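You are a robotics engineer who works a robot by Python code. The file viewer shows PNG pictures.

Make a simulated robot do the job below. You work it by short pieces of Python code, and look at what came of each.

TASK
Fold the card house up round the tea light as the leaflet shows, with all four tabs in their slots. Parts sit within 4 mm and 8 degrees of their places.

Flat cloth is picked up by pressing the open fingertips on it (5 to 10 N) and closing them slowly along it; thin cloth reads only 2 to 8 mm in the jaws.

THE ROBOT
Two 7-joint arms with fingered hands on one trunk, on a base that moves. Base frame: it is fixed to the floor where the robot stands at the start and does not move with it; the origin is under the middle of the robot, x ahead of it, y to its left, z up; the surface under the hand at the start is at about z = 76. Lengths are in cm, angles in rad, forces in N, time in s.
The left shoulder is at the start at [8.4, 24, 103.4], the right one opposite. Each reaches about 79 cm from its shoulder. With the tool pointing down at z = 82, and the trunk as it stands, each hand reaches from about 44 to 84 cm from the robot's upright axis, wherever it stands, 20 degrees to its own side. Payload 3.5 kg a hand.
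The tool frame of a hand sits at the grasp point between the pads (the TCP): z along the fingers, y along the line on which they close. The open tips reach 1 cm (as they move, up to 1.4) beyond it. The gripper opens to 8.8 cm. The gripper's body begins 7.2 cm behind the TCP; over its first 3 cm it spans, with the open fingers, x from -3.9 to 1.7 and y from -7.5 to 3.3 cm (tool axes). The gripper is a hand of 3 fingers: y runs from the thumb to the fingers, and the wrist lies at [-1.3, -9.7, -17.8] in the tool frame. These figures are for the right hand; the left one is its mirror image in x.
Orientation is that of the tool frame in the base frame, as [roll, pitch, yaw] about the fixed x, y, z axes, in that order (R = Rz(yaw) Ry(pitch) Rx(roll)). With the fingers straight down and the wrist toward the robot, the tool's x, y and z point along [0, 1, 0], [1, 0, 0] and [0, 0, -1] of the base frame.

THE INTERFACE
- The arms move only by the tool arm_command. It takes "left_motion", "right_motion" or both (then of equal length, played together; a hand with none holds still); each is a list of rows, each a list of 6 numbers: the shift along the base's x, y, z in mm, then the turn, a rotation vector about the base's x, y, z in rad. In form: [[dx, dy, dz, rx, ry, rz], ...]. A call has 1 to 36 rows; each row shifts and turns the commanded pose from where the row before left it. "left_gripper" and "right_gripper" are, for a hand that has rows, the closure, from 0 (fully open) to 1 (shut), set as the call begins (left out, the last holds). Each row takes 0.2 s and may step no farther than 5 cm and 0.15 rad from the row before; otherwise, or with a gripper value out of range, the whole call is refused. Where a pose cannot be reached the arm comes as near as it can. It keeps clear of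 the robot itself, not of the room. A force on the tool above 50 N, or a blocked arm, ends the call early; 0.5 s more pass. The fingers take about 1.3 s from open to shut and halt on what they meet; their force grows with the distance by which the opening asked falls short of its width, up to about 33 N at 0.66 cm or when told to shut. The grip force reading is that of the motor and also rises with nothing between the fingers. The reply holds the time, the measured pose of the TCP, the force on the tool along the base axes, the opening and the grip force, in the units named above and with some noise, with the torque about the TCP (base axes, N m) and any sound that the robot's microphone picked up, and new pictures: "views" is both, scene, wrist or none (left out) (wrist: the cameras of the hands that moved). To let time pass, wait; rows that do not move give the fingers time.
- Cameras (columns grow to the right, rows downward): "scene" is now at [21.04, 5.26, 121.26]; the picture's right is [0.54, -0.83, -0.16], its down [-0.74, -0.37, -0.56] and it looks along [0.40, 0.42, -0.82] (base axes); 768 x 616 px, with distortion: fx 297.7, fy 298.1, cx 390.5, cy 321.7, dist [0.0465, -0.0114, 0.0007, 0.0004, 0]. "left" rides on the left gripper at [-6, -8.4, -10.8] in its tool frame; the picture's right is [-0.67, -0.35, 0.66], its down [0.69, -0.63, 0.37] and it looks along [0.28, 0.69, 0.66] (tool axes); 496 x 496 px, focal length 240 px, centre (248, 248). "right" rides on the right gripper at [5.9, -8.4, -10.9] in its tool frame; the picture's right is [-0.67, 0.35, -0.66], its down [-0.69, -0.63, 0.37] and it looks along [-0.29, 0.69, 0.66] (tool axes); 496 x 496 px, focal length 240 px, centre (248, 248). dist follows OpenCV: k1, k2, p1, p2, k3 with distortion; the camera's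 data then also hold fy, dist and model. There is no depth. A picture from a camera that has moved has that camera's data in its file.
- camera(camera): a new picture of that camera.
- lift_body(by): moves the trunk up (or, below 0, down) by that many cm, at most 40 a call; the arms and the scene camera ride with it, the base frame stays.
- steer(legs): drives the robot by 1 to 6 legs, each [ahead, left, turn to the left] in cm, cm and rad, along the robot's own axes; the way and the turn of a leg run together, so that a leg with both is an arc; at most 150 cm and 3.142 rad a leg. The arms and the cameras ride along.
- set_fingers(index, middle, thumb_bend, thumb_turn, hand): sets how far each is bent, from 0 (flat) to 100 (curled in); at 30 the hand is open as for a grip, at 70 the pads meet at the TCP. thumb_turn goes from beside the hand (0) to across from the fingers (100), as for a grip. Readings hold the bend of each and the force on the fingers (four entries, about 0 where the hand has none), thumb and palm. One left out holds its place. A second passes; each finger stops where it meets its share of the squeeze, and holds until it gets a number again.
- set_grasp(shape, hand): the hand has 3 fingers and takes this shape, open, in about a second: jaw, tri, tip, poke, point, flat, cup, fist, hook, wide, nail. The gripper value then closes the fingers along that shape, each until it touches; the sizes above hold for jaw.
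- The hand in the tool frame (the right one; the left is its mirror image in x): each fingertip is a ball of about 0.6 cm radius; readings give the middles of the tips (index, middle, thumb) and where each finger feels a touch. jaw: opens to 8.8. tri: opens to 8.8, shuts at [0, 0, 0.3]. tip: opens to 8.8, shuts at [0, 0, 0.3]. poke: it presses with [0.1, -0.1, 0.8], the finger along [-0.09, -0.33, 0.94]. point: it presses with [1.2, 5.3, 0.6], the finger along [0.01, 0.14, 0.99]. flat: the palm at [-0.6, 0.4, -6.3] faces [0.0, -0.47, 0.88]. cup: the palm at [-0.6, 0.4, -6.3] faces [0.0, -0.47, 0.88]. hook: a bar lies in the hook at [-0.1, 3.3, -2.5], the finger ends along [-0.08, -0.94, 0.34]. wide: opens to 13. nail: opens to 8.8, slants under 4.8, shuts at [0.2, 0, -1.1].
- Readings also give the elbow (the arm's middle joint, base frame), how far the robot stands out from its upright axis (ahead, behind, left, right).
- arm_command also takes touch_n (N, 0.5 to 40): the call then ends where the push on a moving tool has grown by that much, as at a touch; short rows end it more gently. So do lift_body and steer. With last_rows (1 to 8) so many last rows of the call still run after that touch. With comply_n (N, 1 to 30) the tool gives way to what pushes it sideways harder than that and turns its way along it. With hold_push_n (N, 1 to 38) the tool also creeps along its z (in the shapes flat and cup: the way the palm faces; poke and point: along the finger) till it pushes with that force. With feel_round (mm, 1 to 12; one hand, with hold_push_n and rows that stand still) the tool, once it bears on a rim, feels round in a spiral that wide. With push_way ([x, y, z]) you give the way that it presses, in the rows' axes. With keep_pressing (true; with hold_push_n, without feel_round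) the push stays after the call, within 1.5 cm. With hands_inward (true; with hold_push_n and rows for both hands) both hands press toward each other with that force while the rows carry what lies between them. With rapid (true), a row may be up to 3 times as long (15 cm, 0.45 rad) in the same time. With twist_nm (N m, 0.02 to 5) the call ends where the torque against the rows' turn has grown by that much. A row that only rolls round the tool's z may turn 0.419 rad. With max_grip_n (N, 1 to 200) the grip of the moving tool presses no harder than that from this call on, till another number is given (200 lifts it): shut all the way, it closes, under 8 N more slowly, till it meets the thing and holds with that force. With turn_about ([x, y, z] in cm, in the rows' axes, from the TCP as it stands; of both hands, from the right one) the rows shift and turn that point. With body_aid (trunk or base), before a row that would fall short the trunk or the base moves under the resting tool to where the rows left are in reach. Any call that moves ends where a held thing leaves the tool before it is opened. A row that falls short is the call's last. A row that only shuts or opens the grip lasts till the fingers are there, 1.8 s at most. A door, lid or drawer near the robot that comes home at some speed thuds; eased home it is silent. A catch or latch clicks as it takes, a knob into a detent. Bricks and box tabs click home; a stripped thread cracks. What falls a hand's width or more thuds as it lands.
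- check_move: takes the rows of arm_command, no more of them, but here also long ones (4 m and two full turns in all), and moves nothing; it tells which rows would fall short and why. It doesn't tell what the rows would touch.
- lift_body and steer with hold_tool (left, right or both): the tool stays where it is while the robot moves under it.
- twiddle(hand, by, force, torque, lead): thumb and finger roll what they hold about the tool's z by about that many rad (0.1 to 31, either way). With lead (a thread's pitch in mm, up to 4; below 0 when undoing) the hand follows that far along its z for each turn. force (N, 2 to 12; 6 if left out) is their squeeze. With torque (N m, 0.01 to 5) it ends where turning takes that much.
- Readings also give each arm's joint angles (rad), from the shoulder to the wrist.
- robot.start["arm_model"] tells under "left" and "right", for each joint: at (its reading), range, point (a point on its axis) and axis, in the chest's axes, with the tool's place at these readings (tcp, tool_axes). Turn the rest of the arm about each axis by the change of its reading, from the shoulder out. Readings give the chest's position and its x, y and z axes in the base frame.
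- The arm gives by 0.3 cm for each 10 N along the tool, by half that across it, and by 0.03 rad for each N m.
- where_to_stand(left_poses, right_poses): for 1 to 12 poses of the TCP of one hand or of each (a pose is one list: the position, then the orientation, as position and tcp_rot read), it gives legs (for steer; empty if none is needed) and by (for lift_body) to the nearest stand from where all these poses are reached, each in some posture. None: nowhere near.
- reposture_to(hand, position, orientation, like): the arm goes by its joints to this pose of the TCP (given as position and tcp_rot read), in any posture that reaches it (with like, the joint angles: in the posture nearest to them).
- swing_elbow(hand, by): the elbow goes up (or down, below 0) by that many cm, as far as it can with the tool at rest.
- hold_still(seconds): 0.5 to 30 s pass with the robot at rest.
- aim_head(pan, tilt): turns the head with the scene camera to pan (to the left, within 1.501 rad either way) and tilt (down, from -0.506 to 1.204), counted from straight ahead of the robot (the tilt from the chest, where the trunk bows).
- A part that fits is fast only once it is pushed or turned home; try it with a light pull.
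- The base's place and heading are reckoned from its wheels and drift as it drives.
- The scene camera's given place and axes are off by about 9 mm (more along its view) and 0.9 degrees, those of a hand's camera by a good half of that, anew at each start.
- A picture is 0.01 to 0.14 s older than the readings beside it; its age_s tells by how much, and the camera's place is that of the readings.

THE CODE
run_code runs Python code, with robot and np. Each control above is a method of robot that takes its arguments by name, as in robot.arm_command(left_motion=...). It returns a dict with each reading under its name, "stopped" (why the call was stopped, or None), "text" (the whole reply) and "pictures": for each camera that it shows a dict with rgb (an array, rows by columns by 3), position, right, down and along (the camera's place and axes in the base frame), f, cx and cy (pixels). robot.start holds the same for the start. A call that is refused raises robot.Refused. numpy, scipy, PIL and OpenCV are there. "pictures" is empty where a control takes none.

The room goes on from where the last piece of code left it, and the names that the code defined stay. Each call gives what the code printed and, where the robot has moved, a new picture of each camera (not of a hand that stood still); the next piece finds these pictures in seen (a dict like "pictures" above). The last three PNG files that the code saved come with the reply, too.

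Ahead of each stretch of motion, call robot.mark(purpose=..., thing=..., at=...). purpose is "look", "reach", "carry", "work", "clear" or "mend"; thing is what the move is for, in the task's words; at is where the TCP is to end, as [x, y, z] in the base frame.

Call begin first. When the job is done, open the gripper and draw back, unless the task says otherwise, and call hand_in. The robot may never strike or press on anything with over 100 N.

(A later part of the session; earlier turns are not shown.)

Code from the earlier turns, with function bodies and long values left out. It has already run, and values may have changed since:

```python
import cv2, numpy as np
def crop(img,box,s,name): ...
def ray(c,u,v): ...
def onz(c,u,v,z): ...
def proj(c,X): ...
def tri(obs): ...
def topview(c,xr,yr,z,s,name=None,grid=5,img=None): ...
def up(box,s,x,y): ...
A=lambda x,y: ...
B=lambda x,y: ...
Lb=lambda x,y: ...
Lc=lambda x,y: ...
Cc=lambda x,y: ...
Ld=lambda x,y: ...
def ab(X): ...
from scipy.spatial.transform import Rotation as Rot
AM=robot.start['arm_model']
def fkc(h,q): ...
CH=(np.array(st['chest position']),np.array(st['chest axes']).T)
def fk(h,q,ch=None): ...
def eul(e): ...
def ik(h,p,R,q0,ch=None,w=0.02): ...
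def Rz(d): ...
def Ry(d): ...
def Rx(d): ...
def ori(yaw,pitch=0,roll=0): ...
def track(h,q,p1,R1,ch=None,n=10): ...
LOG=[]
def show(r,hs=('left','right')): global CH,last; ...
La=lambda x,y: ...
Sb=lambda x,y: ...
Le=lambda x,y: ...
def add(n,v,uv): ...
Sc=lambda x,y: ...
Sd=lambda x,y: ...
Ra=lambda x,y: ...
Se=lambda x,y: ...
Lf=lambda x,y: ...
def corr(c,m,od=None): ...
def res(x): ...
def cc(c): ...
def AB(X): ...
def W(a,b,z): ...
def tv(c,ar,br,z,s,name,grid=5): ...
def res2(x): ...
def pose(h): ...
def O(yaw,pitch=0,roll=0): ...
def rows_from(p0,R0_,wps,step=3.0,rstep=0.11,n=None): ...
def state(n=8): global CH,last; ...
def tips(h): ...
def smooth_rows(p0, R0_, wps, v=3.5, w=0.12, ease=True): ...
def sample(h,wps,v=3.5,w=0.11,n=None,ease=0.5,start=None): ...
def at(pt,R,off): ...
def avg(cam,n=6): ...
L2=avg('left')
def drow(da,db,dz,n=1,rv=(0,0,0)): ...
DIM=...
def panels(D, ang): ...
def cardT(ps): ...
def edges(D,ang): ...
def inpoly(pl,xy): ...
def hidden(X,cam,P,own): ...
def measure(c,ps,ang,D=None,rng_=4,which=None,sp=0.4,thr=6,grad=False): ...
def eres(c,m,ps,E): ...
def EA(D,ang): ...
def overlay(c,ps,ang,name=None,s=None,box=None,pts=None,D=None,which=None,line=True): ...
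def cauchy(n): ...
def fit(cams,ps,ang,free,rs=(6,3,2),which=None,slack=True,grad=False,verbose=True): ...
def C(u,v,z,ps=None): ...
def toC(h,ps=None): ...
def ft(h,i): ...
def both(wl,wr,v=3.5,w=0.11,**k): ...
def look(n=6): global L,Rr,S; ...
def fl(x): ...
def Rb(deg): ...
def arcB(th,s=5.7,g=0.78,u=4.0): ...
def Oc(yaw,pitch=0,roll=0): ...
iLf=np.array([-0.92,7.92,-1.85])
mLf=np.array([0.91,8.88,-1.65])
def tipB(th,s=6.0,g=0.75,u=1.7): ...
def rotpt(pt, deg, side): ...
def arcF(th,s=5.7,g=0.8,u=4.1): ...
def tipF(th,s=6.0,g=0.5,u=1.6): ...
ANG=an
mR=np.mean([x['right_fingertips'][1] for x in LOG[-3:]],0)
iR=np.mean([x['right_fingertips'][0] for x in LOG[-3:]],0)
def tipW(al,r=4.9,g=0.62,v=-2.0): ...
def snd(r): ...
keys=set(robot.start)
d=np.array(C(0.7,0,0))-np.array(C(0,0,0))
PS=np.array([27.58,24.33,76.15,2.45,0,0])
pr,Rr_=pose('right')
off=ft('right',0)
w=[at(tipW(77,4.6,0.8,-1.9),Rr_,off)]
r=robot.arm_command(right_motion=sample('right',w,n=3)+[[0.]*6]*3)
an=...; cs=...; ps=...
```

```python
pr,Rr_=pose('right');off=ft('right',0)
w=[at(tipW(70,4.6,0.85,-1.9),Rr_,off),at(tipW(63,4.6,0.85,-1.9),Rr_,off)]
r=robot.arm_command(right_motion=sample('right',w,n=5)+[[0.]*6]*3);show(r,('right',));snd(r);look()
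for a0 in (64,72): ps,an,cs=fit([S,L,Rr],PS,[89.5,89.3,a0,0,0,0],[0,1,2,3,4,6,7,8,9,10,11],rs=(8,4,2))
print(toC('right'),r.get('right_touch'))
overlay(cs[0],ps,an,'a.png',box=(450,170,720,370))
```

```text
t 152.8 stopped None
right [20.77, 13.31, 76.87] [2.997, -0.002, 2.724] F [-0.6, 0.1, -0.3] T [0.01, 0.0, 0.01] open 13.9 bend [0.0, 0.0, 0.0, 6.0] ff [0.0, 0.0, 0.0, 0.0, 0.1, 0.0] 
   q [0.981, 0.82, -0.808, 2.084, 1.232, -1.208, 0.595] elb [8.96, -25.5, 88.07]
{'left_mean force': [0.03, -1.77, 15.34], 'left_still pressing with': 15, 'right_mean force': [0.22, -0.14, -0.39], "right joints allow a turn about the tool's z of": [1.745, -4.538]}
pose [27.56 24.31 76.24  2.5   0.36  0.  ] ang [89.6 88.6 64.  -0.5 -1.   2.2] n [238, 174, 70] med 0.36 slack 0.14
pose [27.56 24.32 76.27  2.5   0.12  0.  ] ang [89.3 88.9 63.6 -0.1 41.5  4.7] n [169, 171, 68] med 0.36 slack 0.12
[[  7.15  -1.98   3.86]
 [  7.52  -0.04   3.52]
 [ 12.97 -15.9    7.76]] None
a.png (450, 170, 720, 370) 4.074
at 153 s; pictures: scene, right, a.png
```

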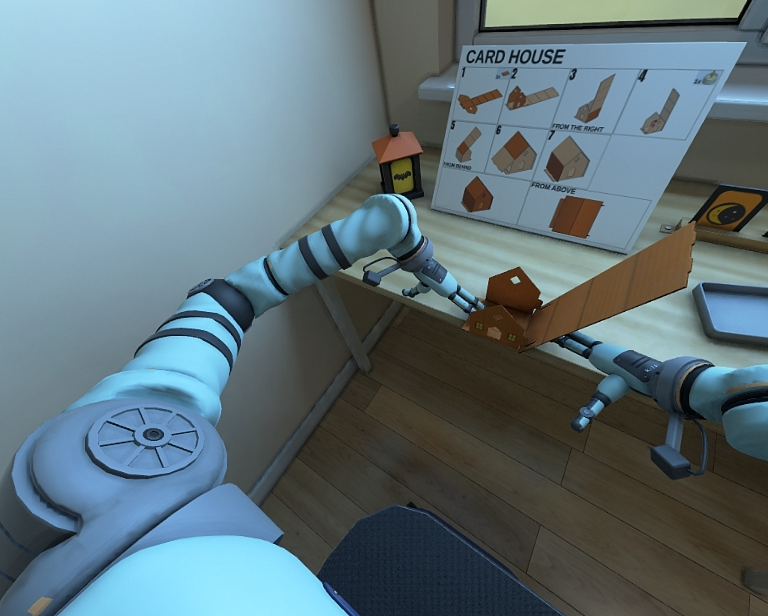

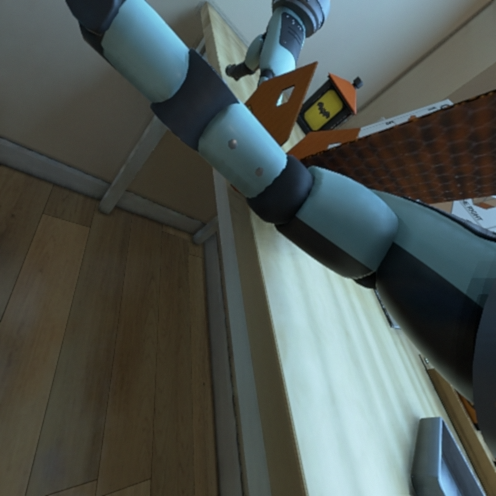

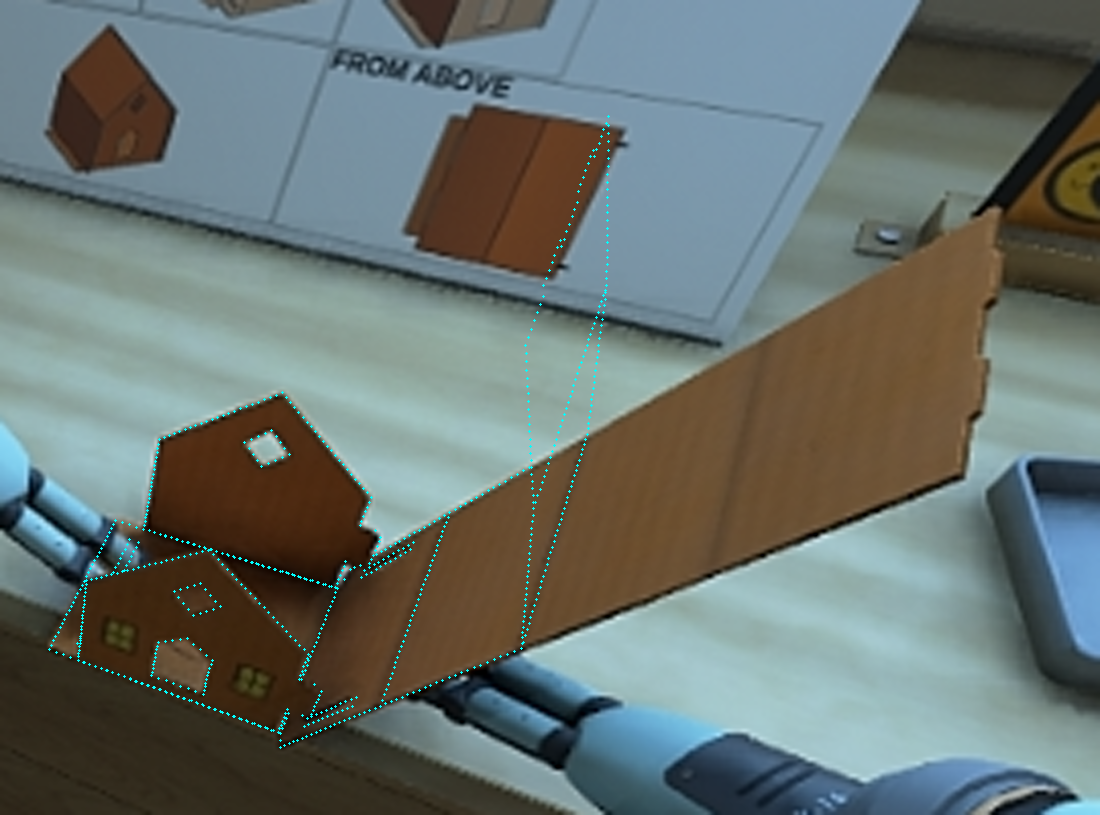

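```python
import time, inspect
look()
from PIL import Image
Image.fromarray(S['rgb']).resize((1536,1232),Image.LANCZOS).save('s.png')
Image.fromarray(L['rgb']).resize((992,992),Image.LANCZOS).save('l.png')
Image.fromarray(Rr['rgb']).resize((992,992),Image.LANCZOS).save('r.png')
print(PS)
print(last['text'])
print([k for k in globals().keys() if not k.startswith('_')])
```

```text
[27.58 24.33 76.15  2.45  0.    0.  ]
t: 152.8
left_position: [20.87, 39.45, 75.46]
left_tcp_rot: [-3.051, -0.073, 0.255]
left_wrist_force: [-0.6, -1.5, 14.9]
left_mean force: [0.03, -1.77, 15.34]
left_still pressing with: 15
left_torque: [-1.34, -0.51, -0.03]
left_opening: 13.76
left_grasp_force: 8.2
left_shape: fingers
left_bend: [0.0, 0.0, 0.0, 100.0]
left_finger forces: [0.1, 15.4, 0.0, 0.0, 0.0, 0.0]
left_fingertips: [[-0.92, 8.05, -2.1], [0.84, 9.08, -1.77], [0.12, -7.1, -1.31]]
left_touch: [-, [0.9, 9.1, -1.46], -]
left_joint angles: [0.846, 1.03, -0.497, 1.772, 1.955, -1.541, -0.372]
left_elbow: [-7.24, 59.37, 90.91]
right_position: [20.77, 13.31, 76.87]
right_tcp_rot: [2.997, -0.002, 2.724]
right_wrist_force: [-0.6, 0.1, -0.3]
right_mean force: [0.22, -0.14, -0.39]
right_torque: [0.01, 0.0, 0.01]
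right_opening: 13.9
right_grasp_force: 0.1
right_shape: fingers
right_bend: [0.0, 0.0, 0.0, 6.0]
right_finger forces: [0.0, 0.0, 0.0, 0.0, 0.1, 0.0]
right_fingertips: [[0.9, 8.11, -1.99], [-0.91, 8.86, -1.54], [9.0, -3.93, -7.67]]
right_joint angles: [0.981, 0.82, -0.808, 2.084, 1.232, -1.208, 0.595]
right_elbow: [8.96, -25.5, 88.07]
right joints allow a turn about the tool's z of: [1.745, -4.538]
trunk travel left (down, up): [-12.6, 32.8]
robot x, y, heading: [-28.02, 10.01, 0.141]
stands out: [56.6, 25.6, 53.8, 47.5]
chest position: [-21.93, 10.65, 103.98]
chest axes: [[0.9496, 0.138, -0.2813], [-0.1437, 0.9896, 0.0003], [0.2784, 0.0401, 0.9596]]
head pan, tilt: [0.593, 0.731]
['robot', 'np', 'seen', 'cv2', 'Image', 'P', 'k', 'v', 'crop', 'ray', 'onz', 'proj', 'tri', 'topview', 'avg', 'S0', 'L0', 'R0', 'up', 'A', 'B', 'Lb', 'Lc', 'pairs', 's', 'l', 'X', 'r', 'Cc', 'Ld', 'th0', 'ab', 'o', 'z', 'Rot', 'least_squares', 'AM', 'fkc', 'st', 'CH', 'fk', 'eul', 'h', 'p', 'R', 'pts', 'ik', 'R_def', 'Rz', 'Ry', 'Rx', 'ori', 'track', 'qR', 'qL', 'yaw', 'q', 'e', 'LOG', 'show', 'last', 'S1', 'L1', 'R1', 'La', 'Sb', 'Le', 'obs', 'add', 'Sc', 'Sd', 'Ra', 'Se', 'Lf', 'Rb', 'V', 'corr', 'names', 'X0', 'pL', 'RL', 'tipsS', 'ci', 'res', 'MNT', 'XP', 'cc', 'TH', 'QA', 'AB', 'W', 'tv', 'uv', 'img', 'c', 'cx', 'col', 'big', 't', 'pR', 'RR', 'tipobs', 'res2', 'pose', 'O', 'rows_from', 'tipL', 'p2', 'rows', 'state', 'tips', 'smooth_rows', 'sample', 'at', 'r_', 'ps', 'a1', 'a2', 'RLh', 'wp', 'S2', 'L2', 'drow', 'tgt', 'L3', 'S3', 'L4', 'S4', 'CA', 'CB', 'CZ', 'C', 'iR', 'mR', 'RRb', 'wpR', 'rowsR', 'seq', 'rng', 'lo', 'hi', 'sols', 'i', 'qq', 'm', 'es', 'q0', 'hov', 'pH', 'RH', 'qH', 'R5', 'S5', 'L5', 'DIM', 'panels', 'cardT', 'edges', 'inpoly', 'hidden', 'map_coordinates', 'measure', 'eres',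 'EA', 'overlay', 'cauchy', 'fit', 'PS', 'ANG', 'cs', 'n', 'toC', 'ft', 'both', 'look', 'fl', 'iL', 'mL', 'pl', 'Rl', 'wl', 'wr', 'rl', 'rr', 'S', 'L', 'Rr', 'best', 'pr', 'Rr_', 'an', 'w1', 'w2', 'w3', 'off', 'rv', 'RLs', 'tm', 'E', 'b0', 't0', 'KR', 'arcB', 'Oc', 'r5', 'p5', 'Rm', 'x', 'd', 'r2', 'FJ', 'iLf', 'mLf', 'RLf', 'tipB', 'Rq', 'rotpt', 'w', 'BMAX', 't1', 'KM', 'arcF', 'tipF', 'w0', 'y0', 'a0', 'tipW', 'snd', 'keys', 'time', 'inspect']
at 153 s; pictures: s.png, l.png, r.png
```

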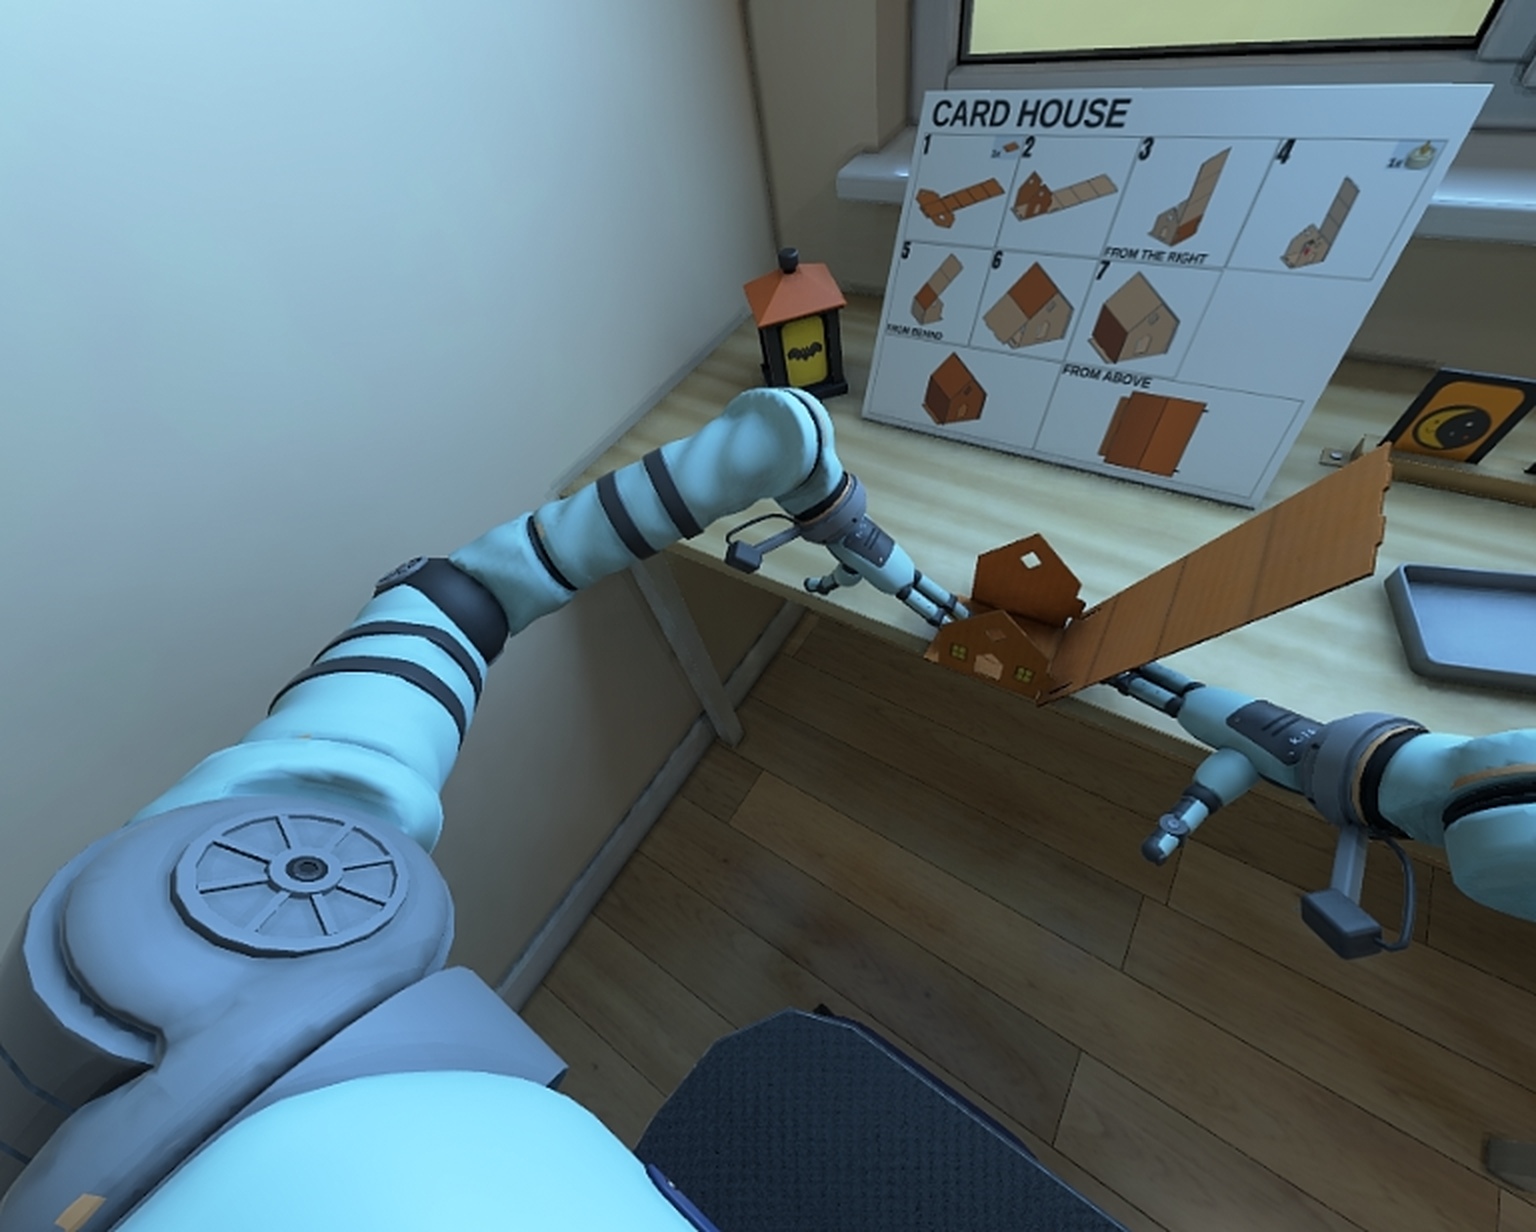

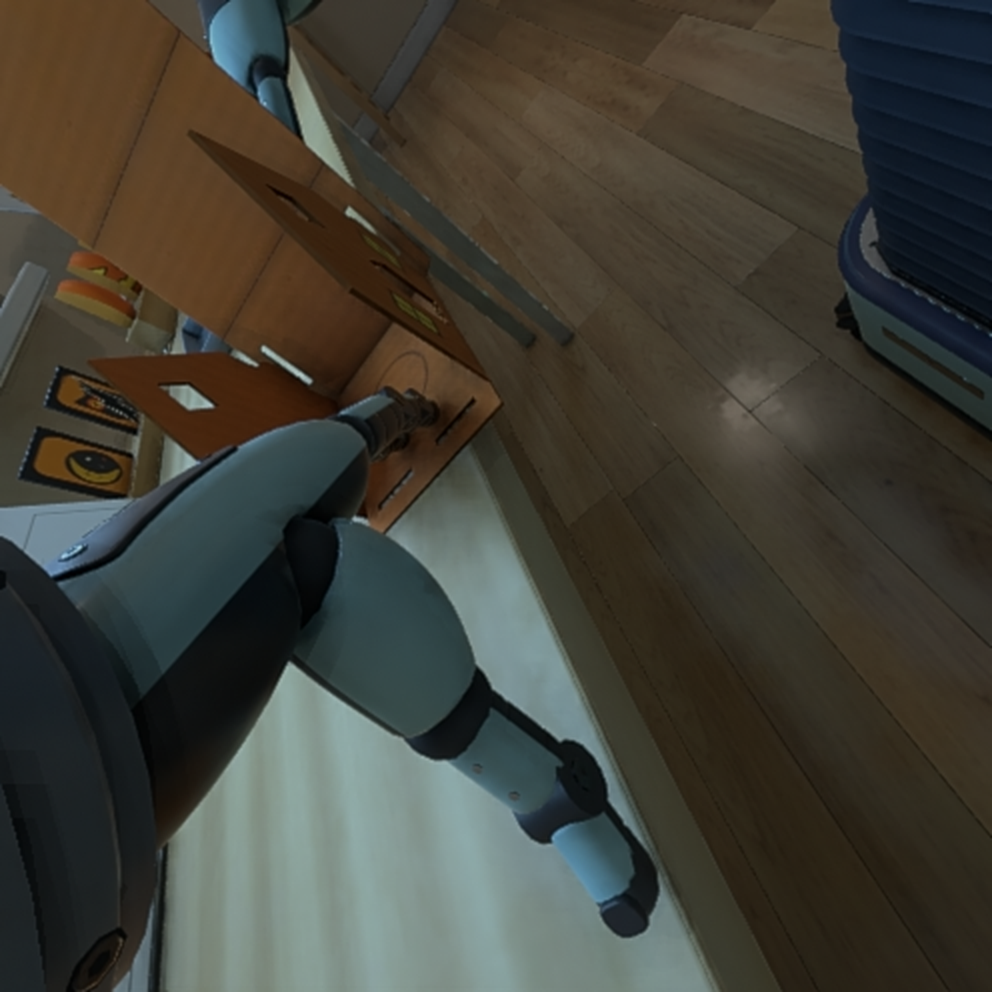

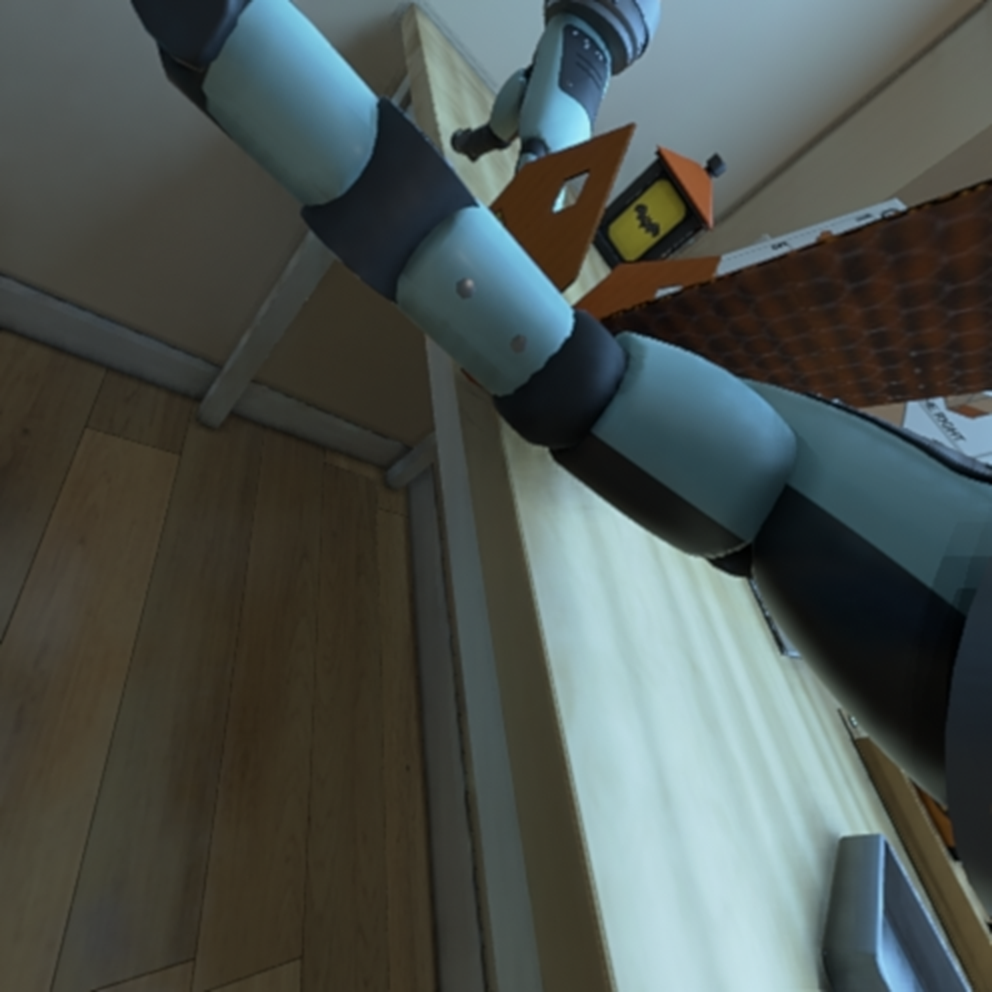

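```python
print(DIM)
im=Image.fromarray(S['rgb']).crop((425,35,755,265)).resize((330*5,230*5),Image.LANCZOS); im.save('leaf.png')
print(robot.start.keys())
print(AM['left'] if 'left' in AM else AM)
```

```text
{'d': 4.0, 'e': 5.6, 'w': 4.33, 'w1': 4.25, 'h': 5.98, 'H': 10.2, 't0': 1.85, 't1': 4.22, 'tp': 5.12, 'sw': 4.88, 'l1': 6.12, 'l2': 6.2, 'l3': 6.3, 'l4': 5.8, 'fs': 4.4, 'ws': 4.03}
dict_keys(['stopped', 'text', 't', 'left_position', 'left_tcp_rot', 'left_wrist_force', 'left_torque', 'left_opening', 'left_grasp_force', 'left_shape', 'left_bend', 'left_finger forces', 'left_fingertips', 'left_joint angles', 'left_elbow', 'right_position', 'right_tcp_rot', 'right_wrist_force', 'right_torque', 'right_opening', 'right_grasp_force', 'right_shape', 'right_bend', 'right_finger forces', 'right_fingertips', 'right_joint angles', 'right_elbow', 'trunk travel left (down, up)', 'robot x, y, heading', 'stands out', 'chest position', 'chest axes', 'head pan, tilt', 'pictures', 'arm_model'])
{'at': [-0.54611, 1.37619, 1.54706, 2.17451, 2.37819, -1.9539, 0.99641], 'range': [[-1.15192, 2.96706], [-0.40143, 2.56563], [-2.56563, 2.56563], [0.03491, 2.51327], [-2.86234, 2.86234], [-2.86234, 2.86234], [-3.00197, 3.00197]], 'point': [[3.72, 17.27, 0.07], [2.69, 23.92, 0.35], [0.46, 32.6, -0.81], [-3.36, 53.53, -1.05], [1.69, 52.97, 7.09], [12.02, 46.13, 22.07], [16.44, 46.13, 18.8]], 'axis': [[0.0008, -0.9552, -0.2958], [0.8557, 0.1537, -0.4941], [0.2464, -0.9607, 0.1278], [0.8447, 0.1482, -0.5144], [-0.5311, 0.3522, -0.7706], [-0.8342, -0.4698, -0.2889], [-0.8048, -0.0005, 0.5935]], 'slides': [False, False, False, False, False, False, False], 'tcp': [26.38, 44.87, 7.79], 'tool_axes': [[0.0003, 1.0, 0.0013], [0.9584, -0.0007, 0.2856], [0.2856, 0.0012, -0.9584]]}
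at 153 s; pictures: leaf.png
```

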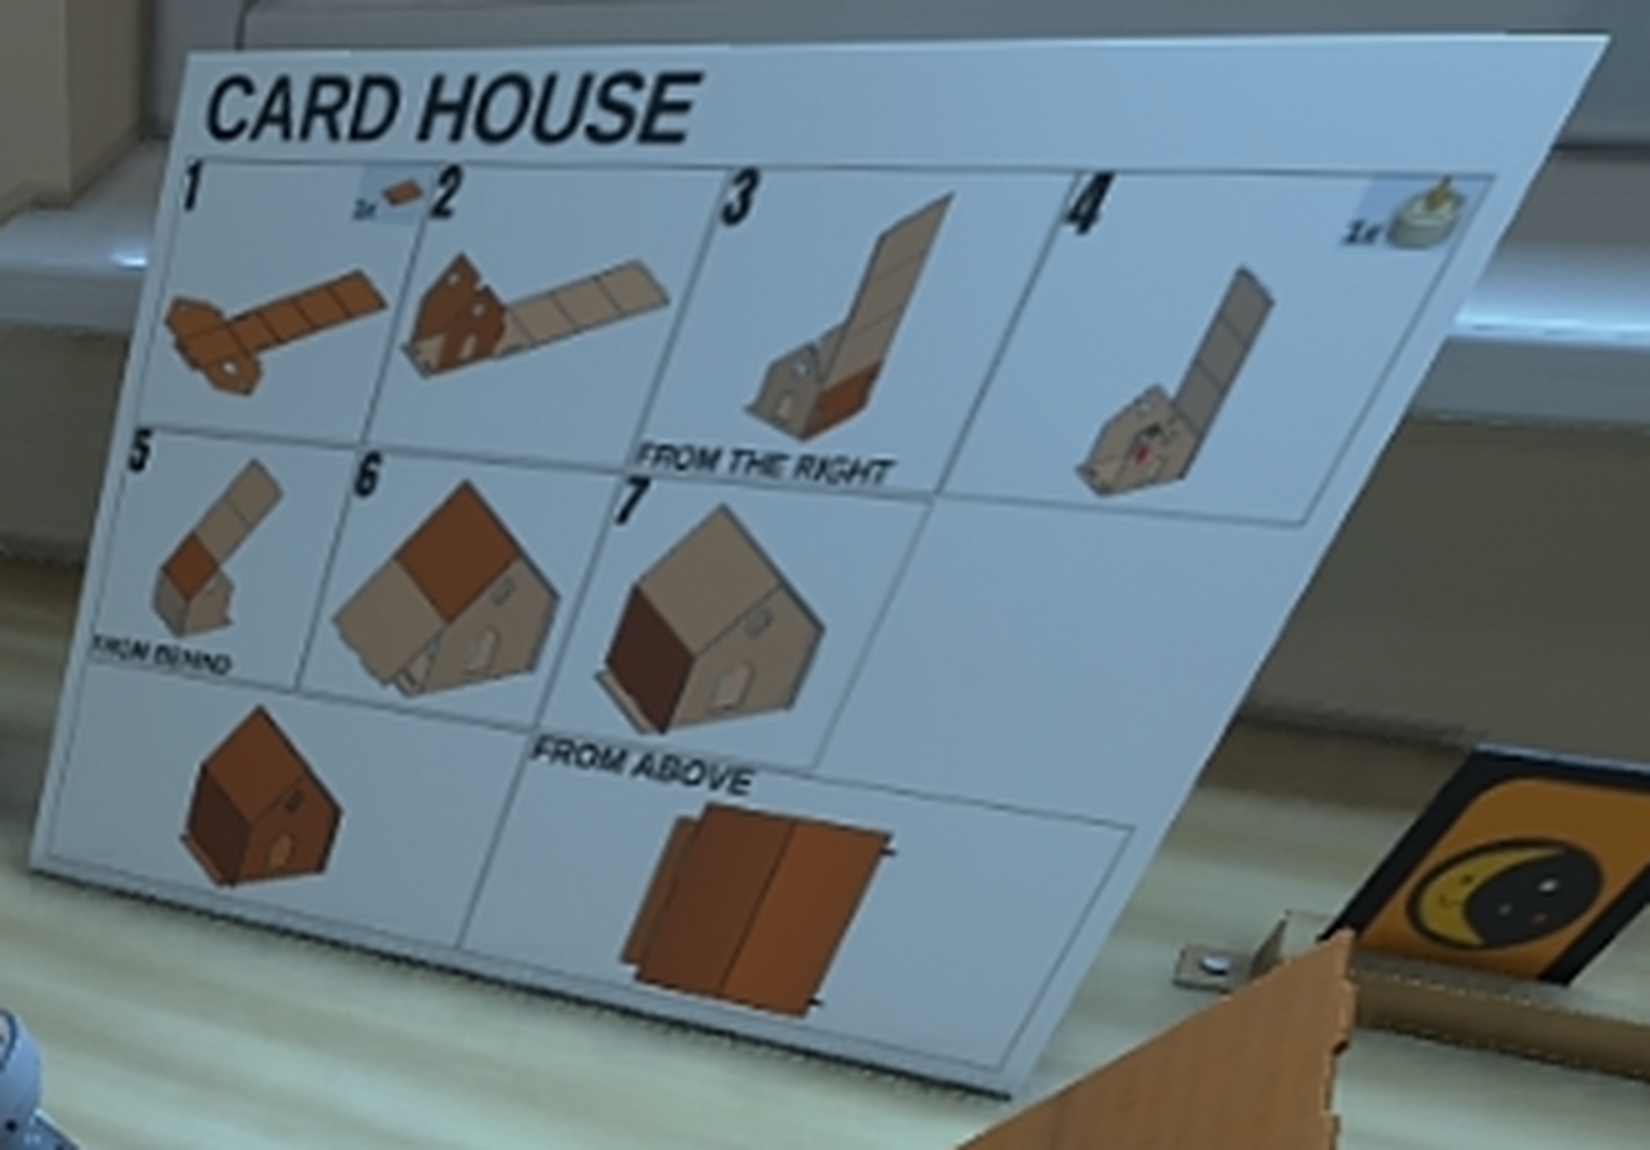

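```python
print(len(LOG), type(LOG[-1]))
for r in LOG[-16:]:
    try:
        print(r['t'], 'RF',r.get('right_wrist_force'), r.get('right_mean force'), r.get('right_finger forces'), 'LF', r.get('left_finger forces'), r.get('stopped'))
        Rm=Rot.from_euler('xyz',r['right_tcp_rot']).as_matrix()
        tp=AB(np.array(r['right_position'])+Rm@np.array(r['right_fingertips'][0]))
        tm_=AB(np.array(r['right_position'])+Rm@np.array(r['right_fingertips'][1]))
        print('   R index AB',np.round(tp,2),'middle',np.round(tm_,2), [l for l in r['text'].split('\n') if 'sound' in l or 'heard' in l or 'click' in l])
    except Exception as e: print(e, r if not isinstance(r,dict) else list(r.keys())[:5])
print(ANG)
```

```text
54 <class 'dict'>
103.2 RF [-0.3, 0.3, 1.3] None [0.0, 0.0, 0.0, 0.0, 0.0, 0.0] LF [8.7, 2.5, 0.0, 0.0, 0.0, 0.1] None
   R index AB [33.77 22.15 82.07] middle [35.63 23.15 81.99] []
105.3 RF [0.6, 0.1, -0.9] None [0.1, 0.0, 0.0, 0.0, 0.0, 0.0] LF [0.0, 10.7, 0.1, 0.1, 0.0, 0.1] None
   R index AB [34.67  9.63 77.35] middle [36.75  9.98 77.13] []
106.8 RF [-0.6, -0.5, 0.7] None [0.2, 0.5, 0.0, 0.1, 0.1, 0.0] LF [0.0, 11.1, 0.1, 0.0, 0.0, 0.0] stopped in row 5 (right hand): the force on the tool changed by as much as was asked; the commanded pose now lies on the row's line, as far along as the tool got
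   R index AB [34.67  9.55 76.77] middle [36.74  9.91 76.55] []
109.5 RF [1.1, -0.7, 2.3] None [0.5, 2.6, 0.1, 0.0, 0.1, 0.0] LF [0.1, 11.5, 0.0, 0.0, 0.0, 0.1] None
   R index AB [30.78  9.28 76.8 ] middle [33.07  9.75 76.52] []
112.9 RF [0.0, -0.4, 0.7] None [0.0, 0.1, 0.0, 0.0, 0.0, 0.0] LF [0.1, 11.5, 0.0, 0.1, 0.0, 0.0] None
   R index AB [22.29 15.49 73.46] middle [24.16 14.74 73.2 ] []
115.7 RF [1.0, -0.6, -1.3] None [0.2, 0.6, 0.1, 0.1, 0.0, 0.0] LF [2.6, 11.9, 0.2, 0.1, 0.0, 0.0] None
   R index AB [22.65 15.99 77.76] middle [24.52 15.13 77.4 ] []
118.0 RF [-0.1, -0.8, -0.5] None [0.8, 0.0, 0.0, 0.1, 0.0, 0.1] LF [0.8, 14.9, 0.0, 0.0, 0.1, 0.1] None
   R index AB [25.91 17.22 80.14] middle [27.9  17.   79.92] []
119.9 RF [-0.3, -0.3, 0.0] None [0.7, 0.1, 0.1, 0.1, 0.1, 0.1] LF [0.0, 15.8, 0.0, 0.1, 0.0, 0.1] None
   R index AB [25.8  18.32 80.57] middle [27.79 18.1  80.35] []
122.0 RF [0.7, -1.5, -0.3] None [1.2, 0.0, 0.0, 0.1, 0.0, 0.1] LF [1.2, 13.9, 0.1, 0.1, 0.0, 0.0] stopped in row 8 (right hand): the force on the tool changed by as much as was asked; the commanded pose now lies on the row's line, as far along as the tool got
   R index AB [25.96 19.11 80.71] middle [27.91 18.88 80.47] []
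125.0 RF [-0.3, -2.6, 0.3] [0.44, -1.52, -0.32] [3.0, 0.0, 0.0, 0.0, 0.1, 0.0] LF [0.5, 12.5, 0.0, 0.0, 0.0, 0.1] None
   R index AB [25.98 19.1  80.69] middle [27.93 18.87 80.44] []
126.2 RF [0.0, -0.3, 0.8] None [0.4, 0.1, 0.0, 0.0, 0.0, 0.1] LF [0.9, 13.2, 0.0, 0.0, 0.1, 0.0] None
   R index AB [25.96 18.56 80.89] middle [27.96 18.39 80.52] []
128.2 RF [-0.3, -1.8, 0.3] None [2.5, 0.0, 0.0, 0.1, 0.0, 0.1] LF [4.6, 13.2, 0.1, 0.1, 0.0, 0.1] stopped in row 6 (right hand): the force on the tool changed by as much as was asked; the commanded pose now lies on the row's line, as far along as the tool got
   R index AB [25.83 19.13 80.71] middle [27.73 18.98 80.43] []
148.2 RF [0.9, -3.0, -0.1] [0.31, -2.11, 0.22] [2.6, 0.0, 0.0, 0.0, 0.0, 0.0] LF [0.6, 14.4, 0.0, 0.1, 0.0, 0.0] None
   R index AB [25.82 19.15 80.71] middle [27.72 19.01 80.43] []
149.8 RF [0.3, -0.4, -1.1] [0.18, -0.29, -0.02] [0.3, 0.0, 0.1, 0.0, 0.1, 0.0] LF [0.1, 15.1, 0.0, 0.1, 0.0, 0.1] None
   R index AB [25.91 18.61 80.65] middle [27.9  18.41 80.32] []
151.1 RF [0.1, -0.5, -0.4] [-0.1, -0.44, 0.05] [0.2, 0.1, 0.0, 0.0, 0.0, 0.0] LF [0.1, 15.0, 0.0, 0.1, 0.0, 0.0] None
   R index AB [25.98 18.01 80.48] middle [27.97 17.81 80.15] []
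152.8 RF [-0.6, 0.1, -0.3] [0.22, -0.14, -0.39] [0.0, 0.0, 0.0, 0.0, 0.1, 0.0] LF [0.1, 15.4, 0.0, 0.0, 0.0, 0.0] None
   R index AB [25.9  17.11 80.01] middle [27.86 16.82 79.67] []
[90.05330906 88.94049985  0.          0.          0.          0.        ]
at 153 s; pictures: none, as the robot has not moved
```

```python
print(CH)
qL=np.array(last['left_joint angles']); qR=np.array(last['right_joint angles'])
out=fk('left',qL); print([np.round(o,2) if not isinstance(o,list) else len(o) for o in out])
out=fk('right',qR); print([np.round(o,2) if not isinstance(o,list) else len(o) for o in out])
print(pose('left'),pose('right'))
print(track('right',qR,*pose('right')))
print(AM['right']['range'])
print(toC('left'),toC('right'))
print(iR,mR,iLf,mLf)
print(np.round(O(0),3),np.round(O(90),3),np.round(Rb(4),3))
print(sample('right',[(pose('right')[0]+np.array([0,0,3]),pose('right')[1])]))
```

```text
(array([-21.93,  10.65, 103.98]), array([[ 0.9496, -0.1437,  0.2784],
       [ 0.138 ,  0.9896,  0.0401],
       [-0.2813,  0.0003,  0.9596]]))
[array([20.71, 39.45, 75.66]), array([[ 0.97,  0.26,  0.05],
       [ 0.25, -0.96,  0.11],
       [ 0.07, -0.09, -0.99]]), array([[-20.86,  28.26, 103.01],
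       [-20.21,  34.96, 103.22],
       [-17.12,  42.55,  99.42],
       [ -7.21,  59.3 ,  90.82],
       [  2.08,  56.89,  91.17],
       [ 18.59,  47.14,  94.32],
       [ 19.65,  44.44,  89.65]])]
[array([20.74, 13.24, 77.07]), array([[-0.91,  0.4 ,  0.06],
       [ 0.4 ,  0.9 ,  0.13],
       [ 0.  ,  0.15, -0.99]]), array([[-15.89,  -5.99, 102.99],
       [-13.14, -12.14, 103.33],
       [ -6.94, -16.88,  98.79],
       [  9.26, -25.59,  88.1 ],
       [ 13.49, -17.01,  88.86],
       [ 16.99,   1.6 ,  93.26],
       [ 18.57,   5.17,  89.39]])]
(array([20.87, 39.45, 75.46]), array([[ 0.9650861 ,  0.25759601,  0.04746695],
       [ 0.2515736 , -0.96203078,  0.10586545],
       [ 0.07293518, -0.09022784, -0.9932469 ]])) (array([20.77, 13.31, 76.87]), array([[-0.91406609,  0.40159241,  0.05662798],
       [ 0.40556034,  0.90441245,  0.13251011],
       [ 0.002     ,  0.14408906, -0.9895627 ]]))
(array([ 0.97945173,  0.81572972, -0.81033846,  2.0784567 ,  1.22822986,
       -1.20608921,  0.5933526 ]), np.float64(1.9739493959845644e-06))
[[-1.15192, 2.96706], [-0.40143, 2.56563], [-2.56563, 2.56563], [0.03491, 2.51327], [-2.86234, 2.86234], [-2.86234, 2.86234], [-3.00197, 3.00197]]
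[[ -3.38  -1.1    0.6 ]
 [ -2.5    0.74   0.31]
 [-18.58  -1.08   1.26]] [[  7.15  -1.98   3.86]
 [  7.52  -0.04   3.52]
 [ 12.97 -15.9    7.76]]
[ 0.99        8.03666667 -1.99333333] [-0.96        8.93333333 -1.69666667] [-0.92  7.92 -1.85] [ 0.91  8.88 -1.65]
[[-0.148  0.989  0.   ]
 [ 0.989  0.148  0.   ]
 [ 0.     0.    -1.   ]] [[-0.989 -0.148  0.   ]
 [-0.148  0.989  0.   ]
 [ 0.     0.    -1.   ]] [[ 0.998 -0.    -0.069]
 [-0.     1.    -0.01 ]
 [ 0.069  0.01   0.998]]
[[0.0, 0.0, 15.0, 0.0, 0.0, 0.0], [0.0, 0.0, 15.0, 0.0, 0.0, 0.0]]
at 153 s; pictures: none, as the robot has not moved
```

```python
def chm(da,db,dh=0.0,dz=0.0):
    x,y,h=last['robot x, y, heading']
    o=np.array([x,y,0.]); Rz_=Rot.from_euler('z',dh).as_matrix()
    d=W(da,db,0)-W(0,0,0)
    return (o+d+Rz_@(CH[0]-o)+np.array([0,0,dz]), Rz_@CH[1])
def Cp(u,v,z,a,b,yw=0):
    return np.array(C(u,v,z,[a,b,76.15,yw,0,0]))
def ikk(h,p,R,q,ch):
    o=ik(h,p,R,q,ch)
    return o
qL=np.array(last['left_joint angles']); qR=np.array(last['right_joint angles'])
print(ik('right',*pose('right'),qR))
pL_,RL_=pose('left')
for (da,db,dh) in [(20,0,0),(24,0,0),(28,0,0),(20,0,0.3),(18,-3,0.4),(24,-4,0.15)]:
    ch=chm(da,db,dh)
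    # left pin at house a=41
    p,R=at(Cp(-5,0,0.5,41,24.3),RL_,mLf)
    q,e=ik('left',p,R,qL,ch)[:2]
    print((da,db,dh),'L',np.round(q,2),round(float(e),3),'elbow',np.round(AB(fk('left',q,ch)[2][3]),0))
    for yw,pt in [(75,-6),(60,-6),(45,-6),(90,-6),(0,-10)]:
        q,e=ik('right',W(69.3,-4,76.9),O(yw,pt),qR,ch)[:2]
        print('    pick',yw,np.round(q,2),round(float(e),3),'elbow',np.round(AB(fk('right',q,ch)[2][3]),0))
    for yw,pt in [(75,-6),(90,-6)]:
        q,e=ik('right',W(41,24.3,77.1),O(yw,pt),qR,ch)[:2]
        print('    place',yw,np.round(q,2),round(float(e),3),'elbow',np.round(AB(fk('right',q,ch)[2][3]),0),'wrist',np.round(AB(fk('right',q,ch)[2][5]),0))
```

```text
(array([ 0.9794528 ,  0.81573068, -0.81033994,  2.07845671,  1.22822952,
       -1.20608772,  0.59335315]), np.float64(1.97074934381831e-07))
(20, 0, 0) L [ 0.6   1.19 -0.37  2.04  1.96 -1.45 -0.35] 0.0 elbow [16. 64. 92.]
    pick 75 [ 1.68  0.46 -1.4   0.2   2.6  -1.37 -0.99] 3.083 elbow [ 36. -11. 100.]
    pick 60 [ 1.68  0.45 -1.43  0.2   2.55 -1.26 -0.78] 1.683 elbow [ 36. -10. 100.]
    pick 45 [ 1.67  0.44 -1.36  0.2   2.37 -1.18 -0.52] 0.388 elbow [ 36. -10. 100.]
    pick 90 [ 1.68  0.46 -1.4   0.2   2.65 -1.48 -1.18] 4.496 elbow [ 36. -11. 100.]
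    pick 0 [ 1.53  0.47 -0.78  0.6   1.27 -1.34  0.76] 0.0 elbow [ 35. -13.  97.]
    place 75 [ 1.36  0.36 -1.01  1.64  1.49 -1.48  0.53] 0.0 elbow [ 33. -11.  91.] wrist [40. 16. 96.]
    place 90 [ 1.36  0.34 -0.97  1.56  1.65 -1.51  0.19] 0.0 elbow [ 33. -10.  91.] wrist [42. 17. 96.]
(24, 0, 0) L [ 0.45  1.24 -0.29  2.19  1.92 -1.41 -0.32] 0.0 elbow [17. 65. 93.]
    pick 75 [ 1.66  0.46 -1.25  0.2   2.51 -1.51 -0.93] 0.272 elbow [ 40. -11. 100.]
    pick 60 [ 1.42  0.53 -0.54  0.65  1.71 -1.52 -0.42] 0.0 elbow [ 38. -16.  95.]
    pick 45 [ 1.36  0.61 -0.64  0.87  1.61 -1.39 -0.06] 0.0 elbow [ 37. -18.  94.]
    pick 90 [ 1.67  0.46 -1.36  0.2   2.67 -1.6  -1.12] 1.698 elbow [ 40. -11. 100.]
    pick 0 [ 1.38  0.62 -0.79  1.03  1.29 -1.5   1.03] 0.0 elbow [ 37. -18.  95.]
    place 75 [ 1.34  0.38 -1.06  1.79  1.45 -1.51  0.68] 0.0 elbow [ 37. -12.  91.] wrist [40. 16. 96.]
    place 90 [ 1.35  0.37 -1.03  1.72  1.61 -1.5   0.33] 0.0 elbow [ 37. -11.  91.] wrist [42. 17. 96.]
(28, 0, 0) L [ 0.28  1.24 -0.16  2.32  1.88 -1.4  -0.28] 0.0 elbow [17. 66. 92.]
    pick 75 [ 1.32  0.6  -0.53  0.88  1.87 -1.68 -0.49] 0.0 elbow [ 41. -19.  94.]
    pick 60 [ 1.27  0.68 -0.61  1.06  1.76 -1.52 -0.2 ] 0.0 elbow [ 40. -21.  93.]
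    pick 45 [ 1.25  0.74 -0.69  1.19  1.62 -1.4   0.13] 0.0 elbow [ 39. -23.  93.]
    pick 90 [ 1.41  0.51 -0.46  0.64  1.92 -1.87 -0.76] 0.0 elbow [ 42. -15.  95.]
    pick 0 [ 1.3   0.73 -0.81  1.31  1.32 -1.59  1.2 ] 0.0 elbow [ 40. -22.  94.]
    place 75 [ 1.33  0.38 -1.1   1.93  1.4  -1.56  0.83] 0.0 elbow [ 40. -12.  90.] wrist [40. 16. 96.]
    place 90 [ 1.34  0.38 -1.08  1.86  1.55 -1.5   0.47] 0.0 elbow [ 41. -12.  90.] wrist [42. 17. 96.]
(20, 0, 0.3) L [ 1.04  0.79 -0.68  1.77  1.93 -1.64 -0.34] 0.0 elbow [14. 61. 89.]
    pick 75 [ 1.23  0.86 -0.35  0.66  1.91 -1.71 -0.65] 0.0 elbow [ 40. -14.  95.]
    pick 60 [ 1.13  0.94 -0.41  0.9   1.84 -1.53 -0.36] 0.0 elbow [ 38. -17.  94.]
    pick 45 [ 1.08  1.01 -0.49  1.06  1.73 -1.37 -0.03] 0.0 elbow [ 37. -19.  94.]
    pick 90 [ 1.52  0.81 -1.1   0.2   2.58 -1.75 -1.12] 0.217 elbow [ 42.  -9. 100.]
    pick 0 [ 1.14  1.06 -0.69  1.22  1.41 -1.45  1.07] 0.0 elbow [ 38. -19.  96.]
    place 75 [ 1.18  0.79 -0.93  2.    1.45 -1.47  0.75] 0.0 elbow [ 39. -12.  92.] wrist [40. 16. 96.]
    place 90 [ 1.19  0.78 -0.91  1.93  1.62 -1.44  0.39] 0.0 elbow [ 39. -12.  92.] wrist [42. 17. 96.]
(18, -3, 0.4) L [ 1.16  0.65 -0.71  1.52  1.98 -1.71 -0.48] 0.0 elbow [12. 57. 90.]
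    pick 75 [ 1.19  0.93 -0.32  0.66  1.91 -1.69 -0.65] 0.0 elbow [ 40. -14.  95.]
    pick 60 [ 1.08  1.   -0.37  0.89  1.85 -1.5  -0.35] 0.0 elbow [ 39. -18.  94.]
    pick 45 [ 1.02  1.08 -0.46  1.05  1.74 -1.34 -0.02] 0.0 elbow [ 38. -20.  95.]
    pick 90 [ 1.48  0.88 -1.11  0.2   2.61 -1.73 -1.11] 0.264 elbow [ 42.  -9. 100.]
    pick 0 [ 1.09  1.13 -0.67  1.21  1.42 -1.43  1.09] 0.0 elbow [ 38. -20.  96.]
    place 75 [ 1.16  0.84 -0.89  1.97  1.45 -1.46  0.76] 0.0 elbow [ 39. -12.  92.] wrist [40. 16. 96.]
    place 90 [ 1.16  0.83 -0.87  1.9   1.61 -1.42  0.4 ] 0.0 elbow [ 39. -12.  92.] wrist [42. 17. 96.]
(24, -4, 0.15) L [ 0.69  1.14 -0.44  2.03  2.   -1.52 -0.41] 0.0 elbow [14. 61. 91.]
    pick 75 [ 1.3   0.69 -0.49  0.83  1.85 -1.65 -0.49] 0.0 elbow [ 41. -19.  94.]
    pick 60 [ 1.24  0.76 -0.56  1.01  1.75 -1.49 -0.2 ] 0.0 elbow [ 40. -22.  93.]
    pick 45 [ 1.22  0.82 -0.65  1.15  1.62 -1.37  0.14] 0.0 elbow [ 39. -23.  94.]
    pick 90 [ 1.41  0.59 -0.41  0.55  1.89 -1.83 -0.79] 0.0 elbow [ 42. -15.  96.]
    pick 0 [ 1.27  0.81 -0.77  1.26  1.33 -1.57  1.22] 0.0 elbow [ 40. -22.  94.]
    place 75 [ 1.32  0.45 -1.04  1.85  1.4  -1.54  0.81] 0.0 elbow [ 40. -12.  90.] wrist [40. 16. 96.]
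    place 90 [ 1.32  0.45 -1.02  1.78  1.55 -1.48  0.46] 0.0 elbow [ 40. -12.  91.] wrist [42. 17. 96.]
at 153 s; pictures: none, as the robot has not moved
```

```python
Rr0=pose('right')[1]
off=np.array(ft('right',0)); print(off)
wps=[at(C(6.2,-1.9,4.15),Rr0,off),at(C(5.25,-1.9,4.2),Rr0,off)]
rows=sample('right',wps,v=0.5)
print(np.round(rows,1))
robot.mark(purpose='mend',thing='side wall',at=[float(x) for x in wps[-1][0]])
r=robot.arm_command(right_motion=rows,touch_n=4); show(r); print(toC('right')[:2], snd(r))
way=W(*C(-1,0,-0.2))-W(*C(0,0,0)); way/=np.linalg.norm(way)
r=robot.arm_command(right_motion=[[0]*6]*10,hold_push_n=8,push_way=[float(x) for x in way],keep_pressing=True); show(r); print(toC('right')[:2],toC('left')[:2]); print(r['text'])
```

```text
[ 0.9   8.11 -1.99]
[[-0.3  2.8  0.9  0.   0.   0. ]
 [-0.4  4.1  1.3  0.   0.   0. ]
 [-0.7  4.7  0.9  0.   0.   0. ]
 [-0.8  4.3  0.2  0.   0.   0. ]
 [-0.6  2.9  0.2  0.   0.   0. ]]
t 154.3 stopped None
left [20.87, 39.45, 75.47] [-3.051, -0.073, 0.253] F [-0.1, -2.1, 16.2] T [-1.38, -0.51, -0.04] open 13.76 bend [0.0, 0.0, 0.0, 100.0] ff [0.1, 15.9, 0.1, 0.0, 0.0, 0.0] 
   q [0.846, 1.03, -0.496, 1.772, 1.957, -1.541, -0.372] elb [-7.24, 59.37, 90.91]
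right [20.55, 15.24, 77.13] [2.997, -0.002, 2.724] F [-0.4, 1.0, 0.2] T [0.0, -0.02, 0.05] open 13.9 bend [0.0, 0.0, 0.0, 6.0] ff [0.4, 0.1, 0.1, 0.0, 0.1, 0.0] 
   q [1.016, 0.766, -0.831, 2.066, 1.211, -1.243, 0.644] elb [9.88, -23.91, 87.76]
{'left_still pressing with': 15, "right joints allow a turn about the tool's z of": [1.745, -4.538]}
[[ 5.35 -1.86  4.1 ]
 [ 5.58  0.11  3.78]] None
t 156.8 stopped None
left [20.86, 39.45, 75.58] [-3.051, -0.073, 0.256] F [1.3, -1.3, 16.5] T [-1.44, -0.56, -0.01] open 13.75 bend [0.0, 0.0, 0.0, 100.0] ff [0.0, 16.8, 0.0, 0.0, 0.0, 0.0] 
   q [0.846, 1.03, -0.496, 1.772, 1.957, -1.539, -0.372] elb [-7.24, 59.37, 90.91]
right [20.45, 15.81, 76.98] [2.99, -0.005, 2.72] F [0.0, -5.0, 2.0] T [0.32, -0.06, -0.13] open 13.99 bend [2.0, 0.0, 0.0, 6.0] ff [5.2, 0.0, 0.0, 0.1, 0.0, 0.0] 
   q [1.014, 0.749, -0.836, 2.059, 1.189, -1.241, 0.654] elb [9.63, -23.35, 87.67]
[[ 4.98 -1.71  3.91]
 [ 5.05  0.15  3.69]] [[-3.38 -1.1   0.72]
 [-2.66  0.84  0.37]]
t: 156.8
left_position: [20.86, 39.45, 75.58]
left_tcp_rot: [-3.051, -0.073, 0.256]
left_wrist_force: [1.3, -1.3, 16.5]
left_mean force: [0.27, -0.59, 16.02]
left_still pressing with: 15
left_torque: [-1.44, -0.56, -0.01]
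left_opening: 13.75
left_grasp_force: 8.5
left_shape: fingers
left_bend: [0.0, 0.0, 0.0, 100.0]
left_finger forces: [0.0, 16.8, 0.0, 0.0, 0.0, 0.0]
left_fingertips: [[-0.92, 8.05, -2.1], [0.94, 8.94, -1.69], [0.12, -7.1, -1.31]]
left_touch: [-, [0.91, 8.86, -1.44], -]
left_joint angles: [0.846, 1.03, -0.496, 1.772, 1.957, -1.539, -0.372]
left_elbow: [-7.24, 59.37, 90.91]
right_position: [20.45, 15.81, 76.98]
right_tcp_rot: [2.99, -0.005, 2.72]
right_wrist_force: [0.0, -5.0, 2.0]
right_mean force: [-0.24, -4.06, 0.75]
right_still pressing with: 8
right_torque: [0.32, -0.06, -0.13]
right_opening: 13.99
right_grasp_force: 2.5
right_shape: fingers
right_bend: [2.0, 0.0, 0.0, 6.0]
right_finger forces: [5.2, 0.0, 0.0, 0.1, 0.0, 0.0]
right_fingertips: [[0.65, 7.89, -1.91], [-0.91, 8.86, -1.54], [9.0, -3.93, -7.67]]
right_touch: [[1.1, 8.58, -1.73], -, -]
right_joint angles: [1.014, 0.749, -0.836, 2.059, 1.189, -1.241, 0.654]
right_elbow: [9.63, -23.35, 87.67]
right joints allow a turn about the tool's z of: [1.745, -4.538]
trunk travel left (down, up): [-12.6, 32.8]
robot x, y, heading: [-28.02, 10.01, 0.141]
stands out: [56.6, 25.6, 53.7, 45.4]
chest position: [-21.98, 10.56, 103.99]
chest axes: [[0.9498, 0.1381, -0.2808], [-0.1436, 0.9896, 0.0011], [0.278, 0.0393, 0.9598]]
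head pan, tilt: [0.593, 0.731]
at 157 s; pictures: scene, right
```

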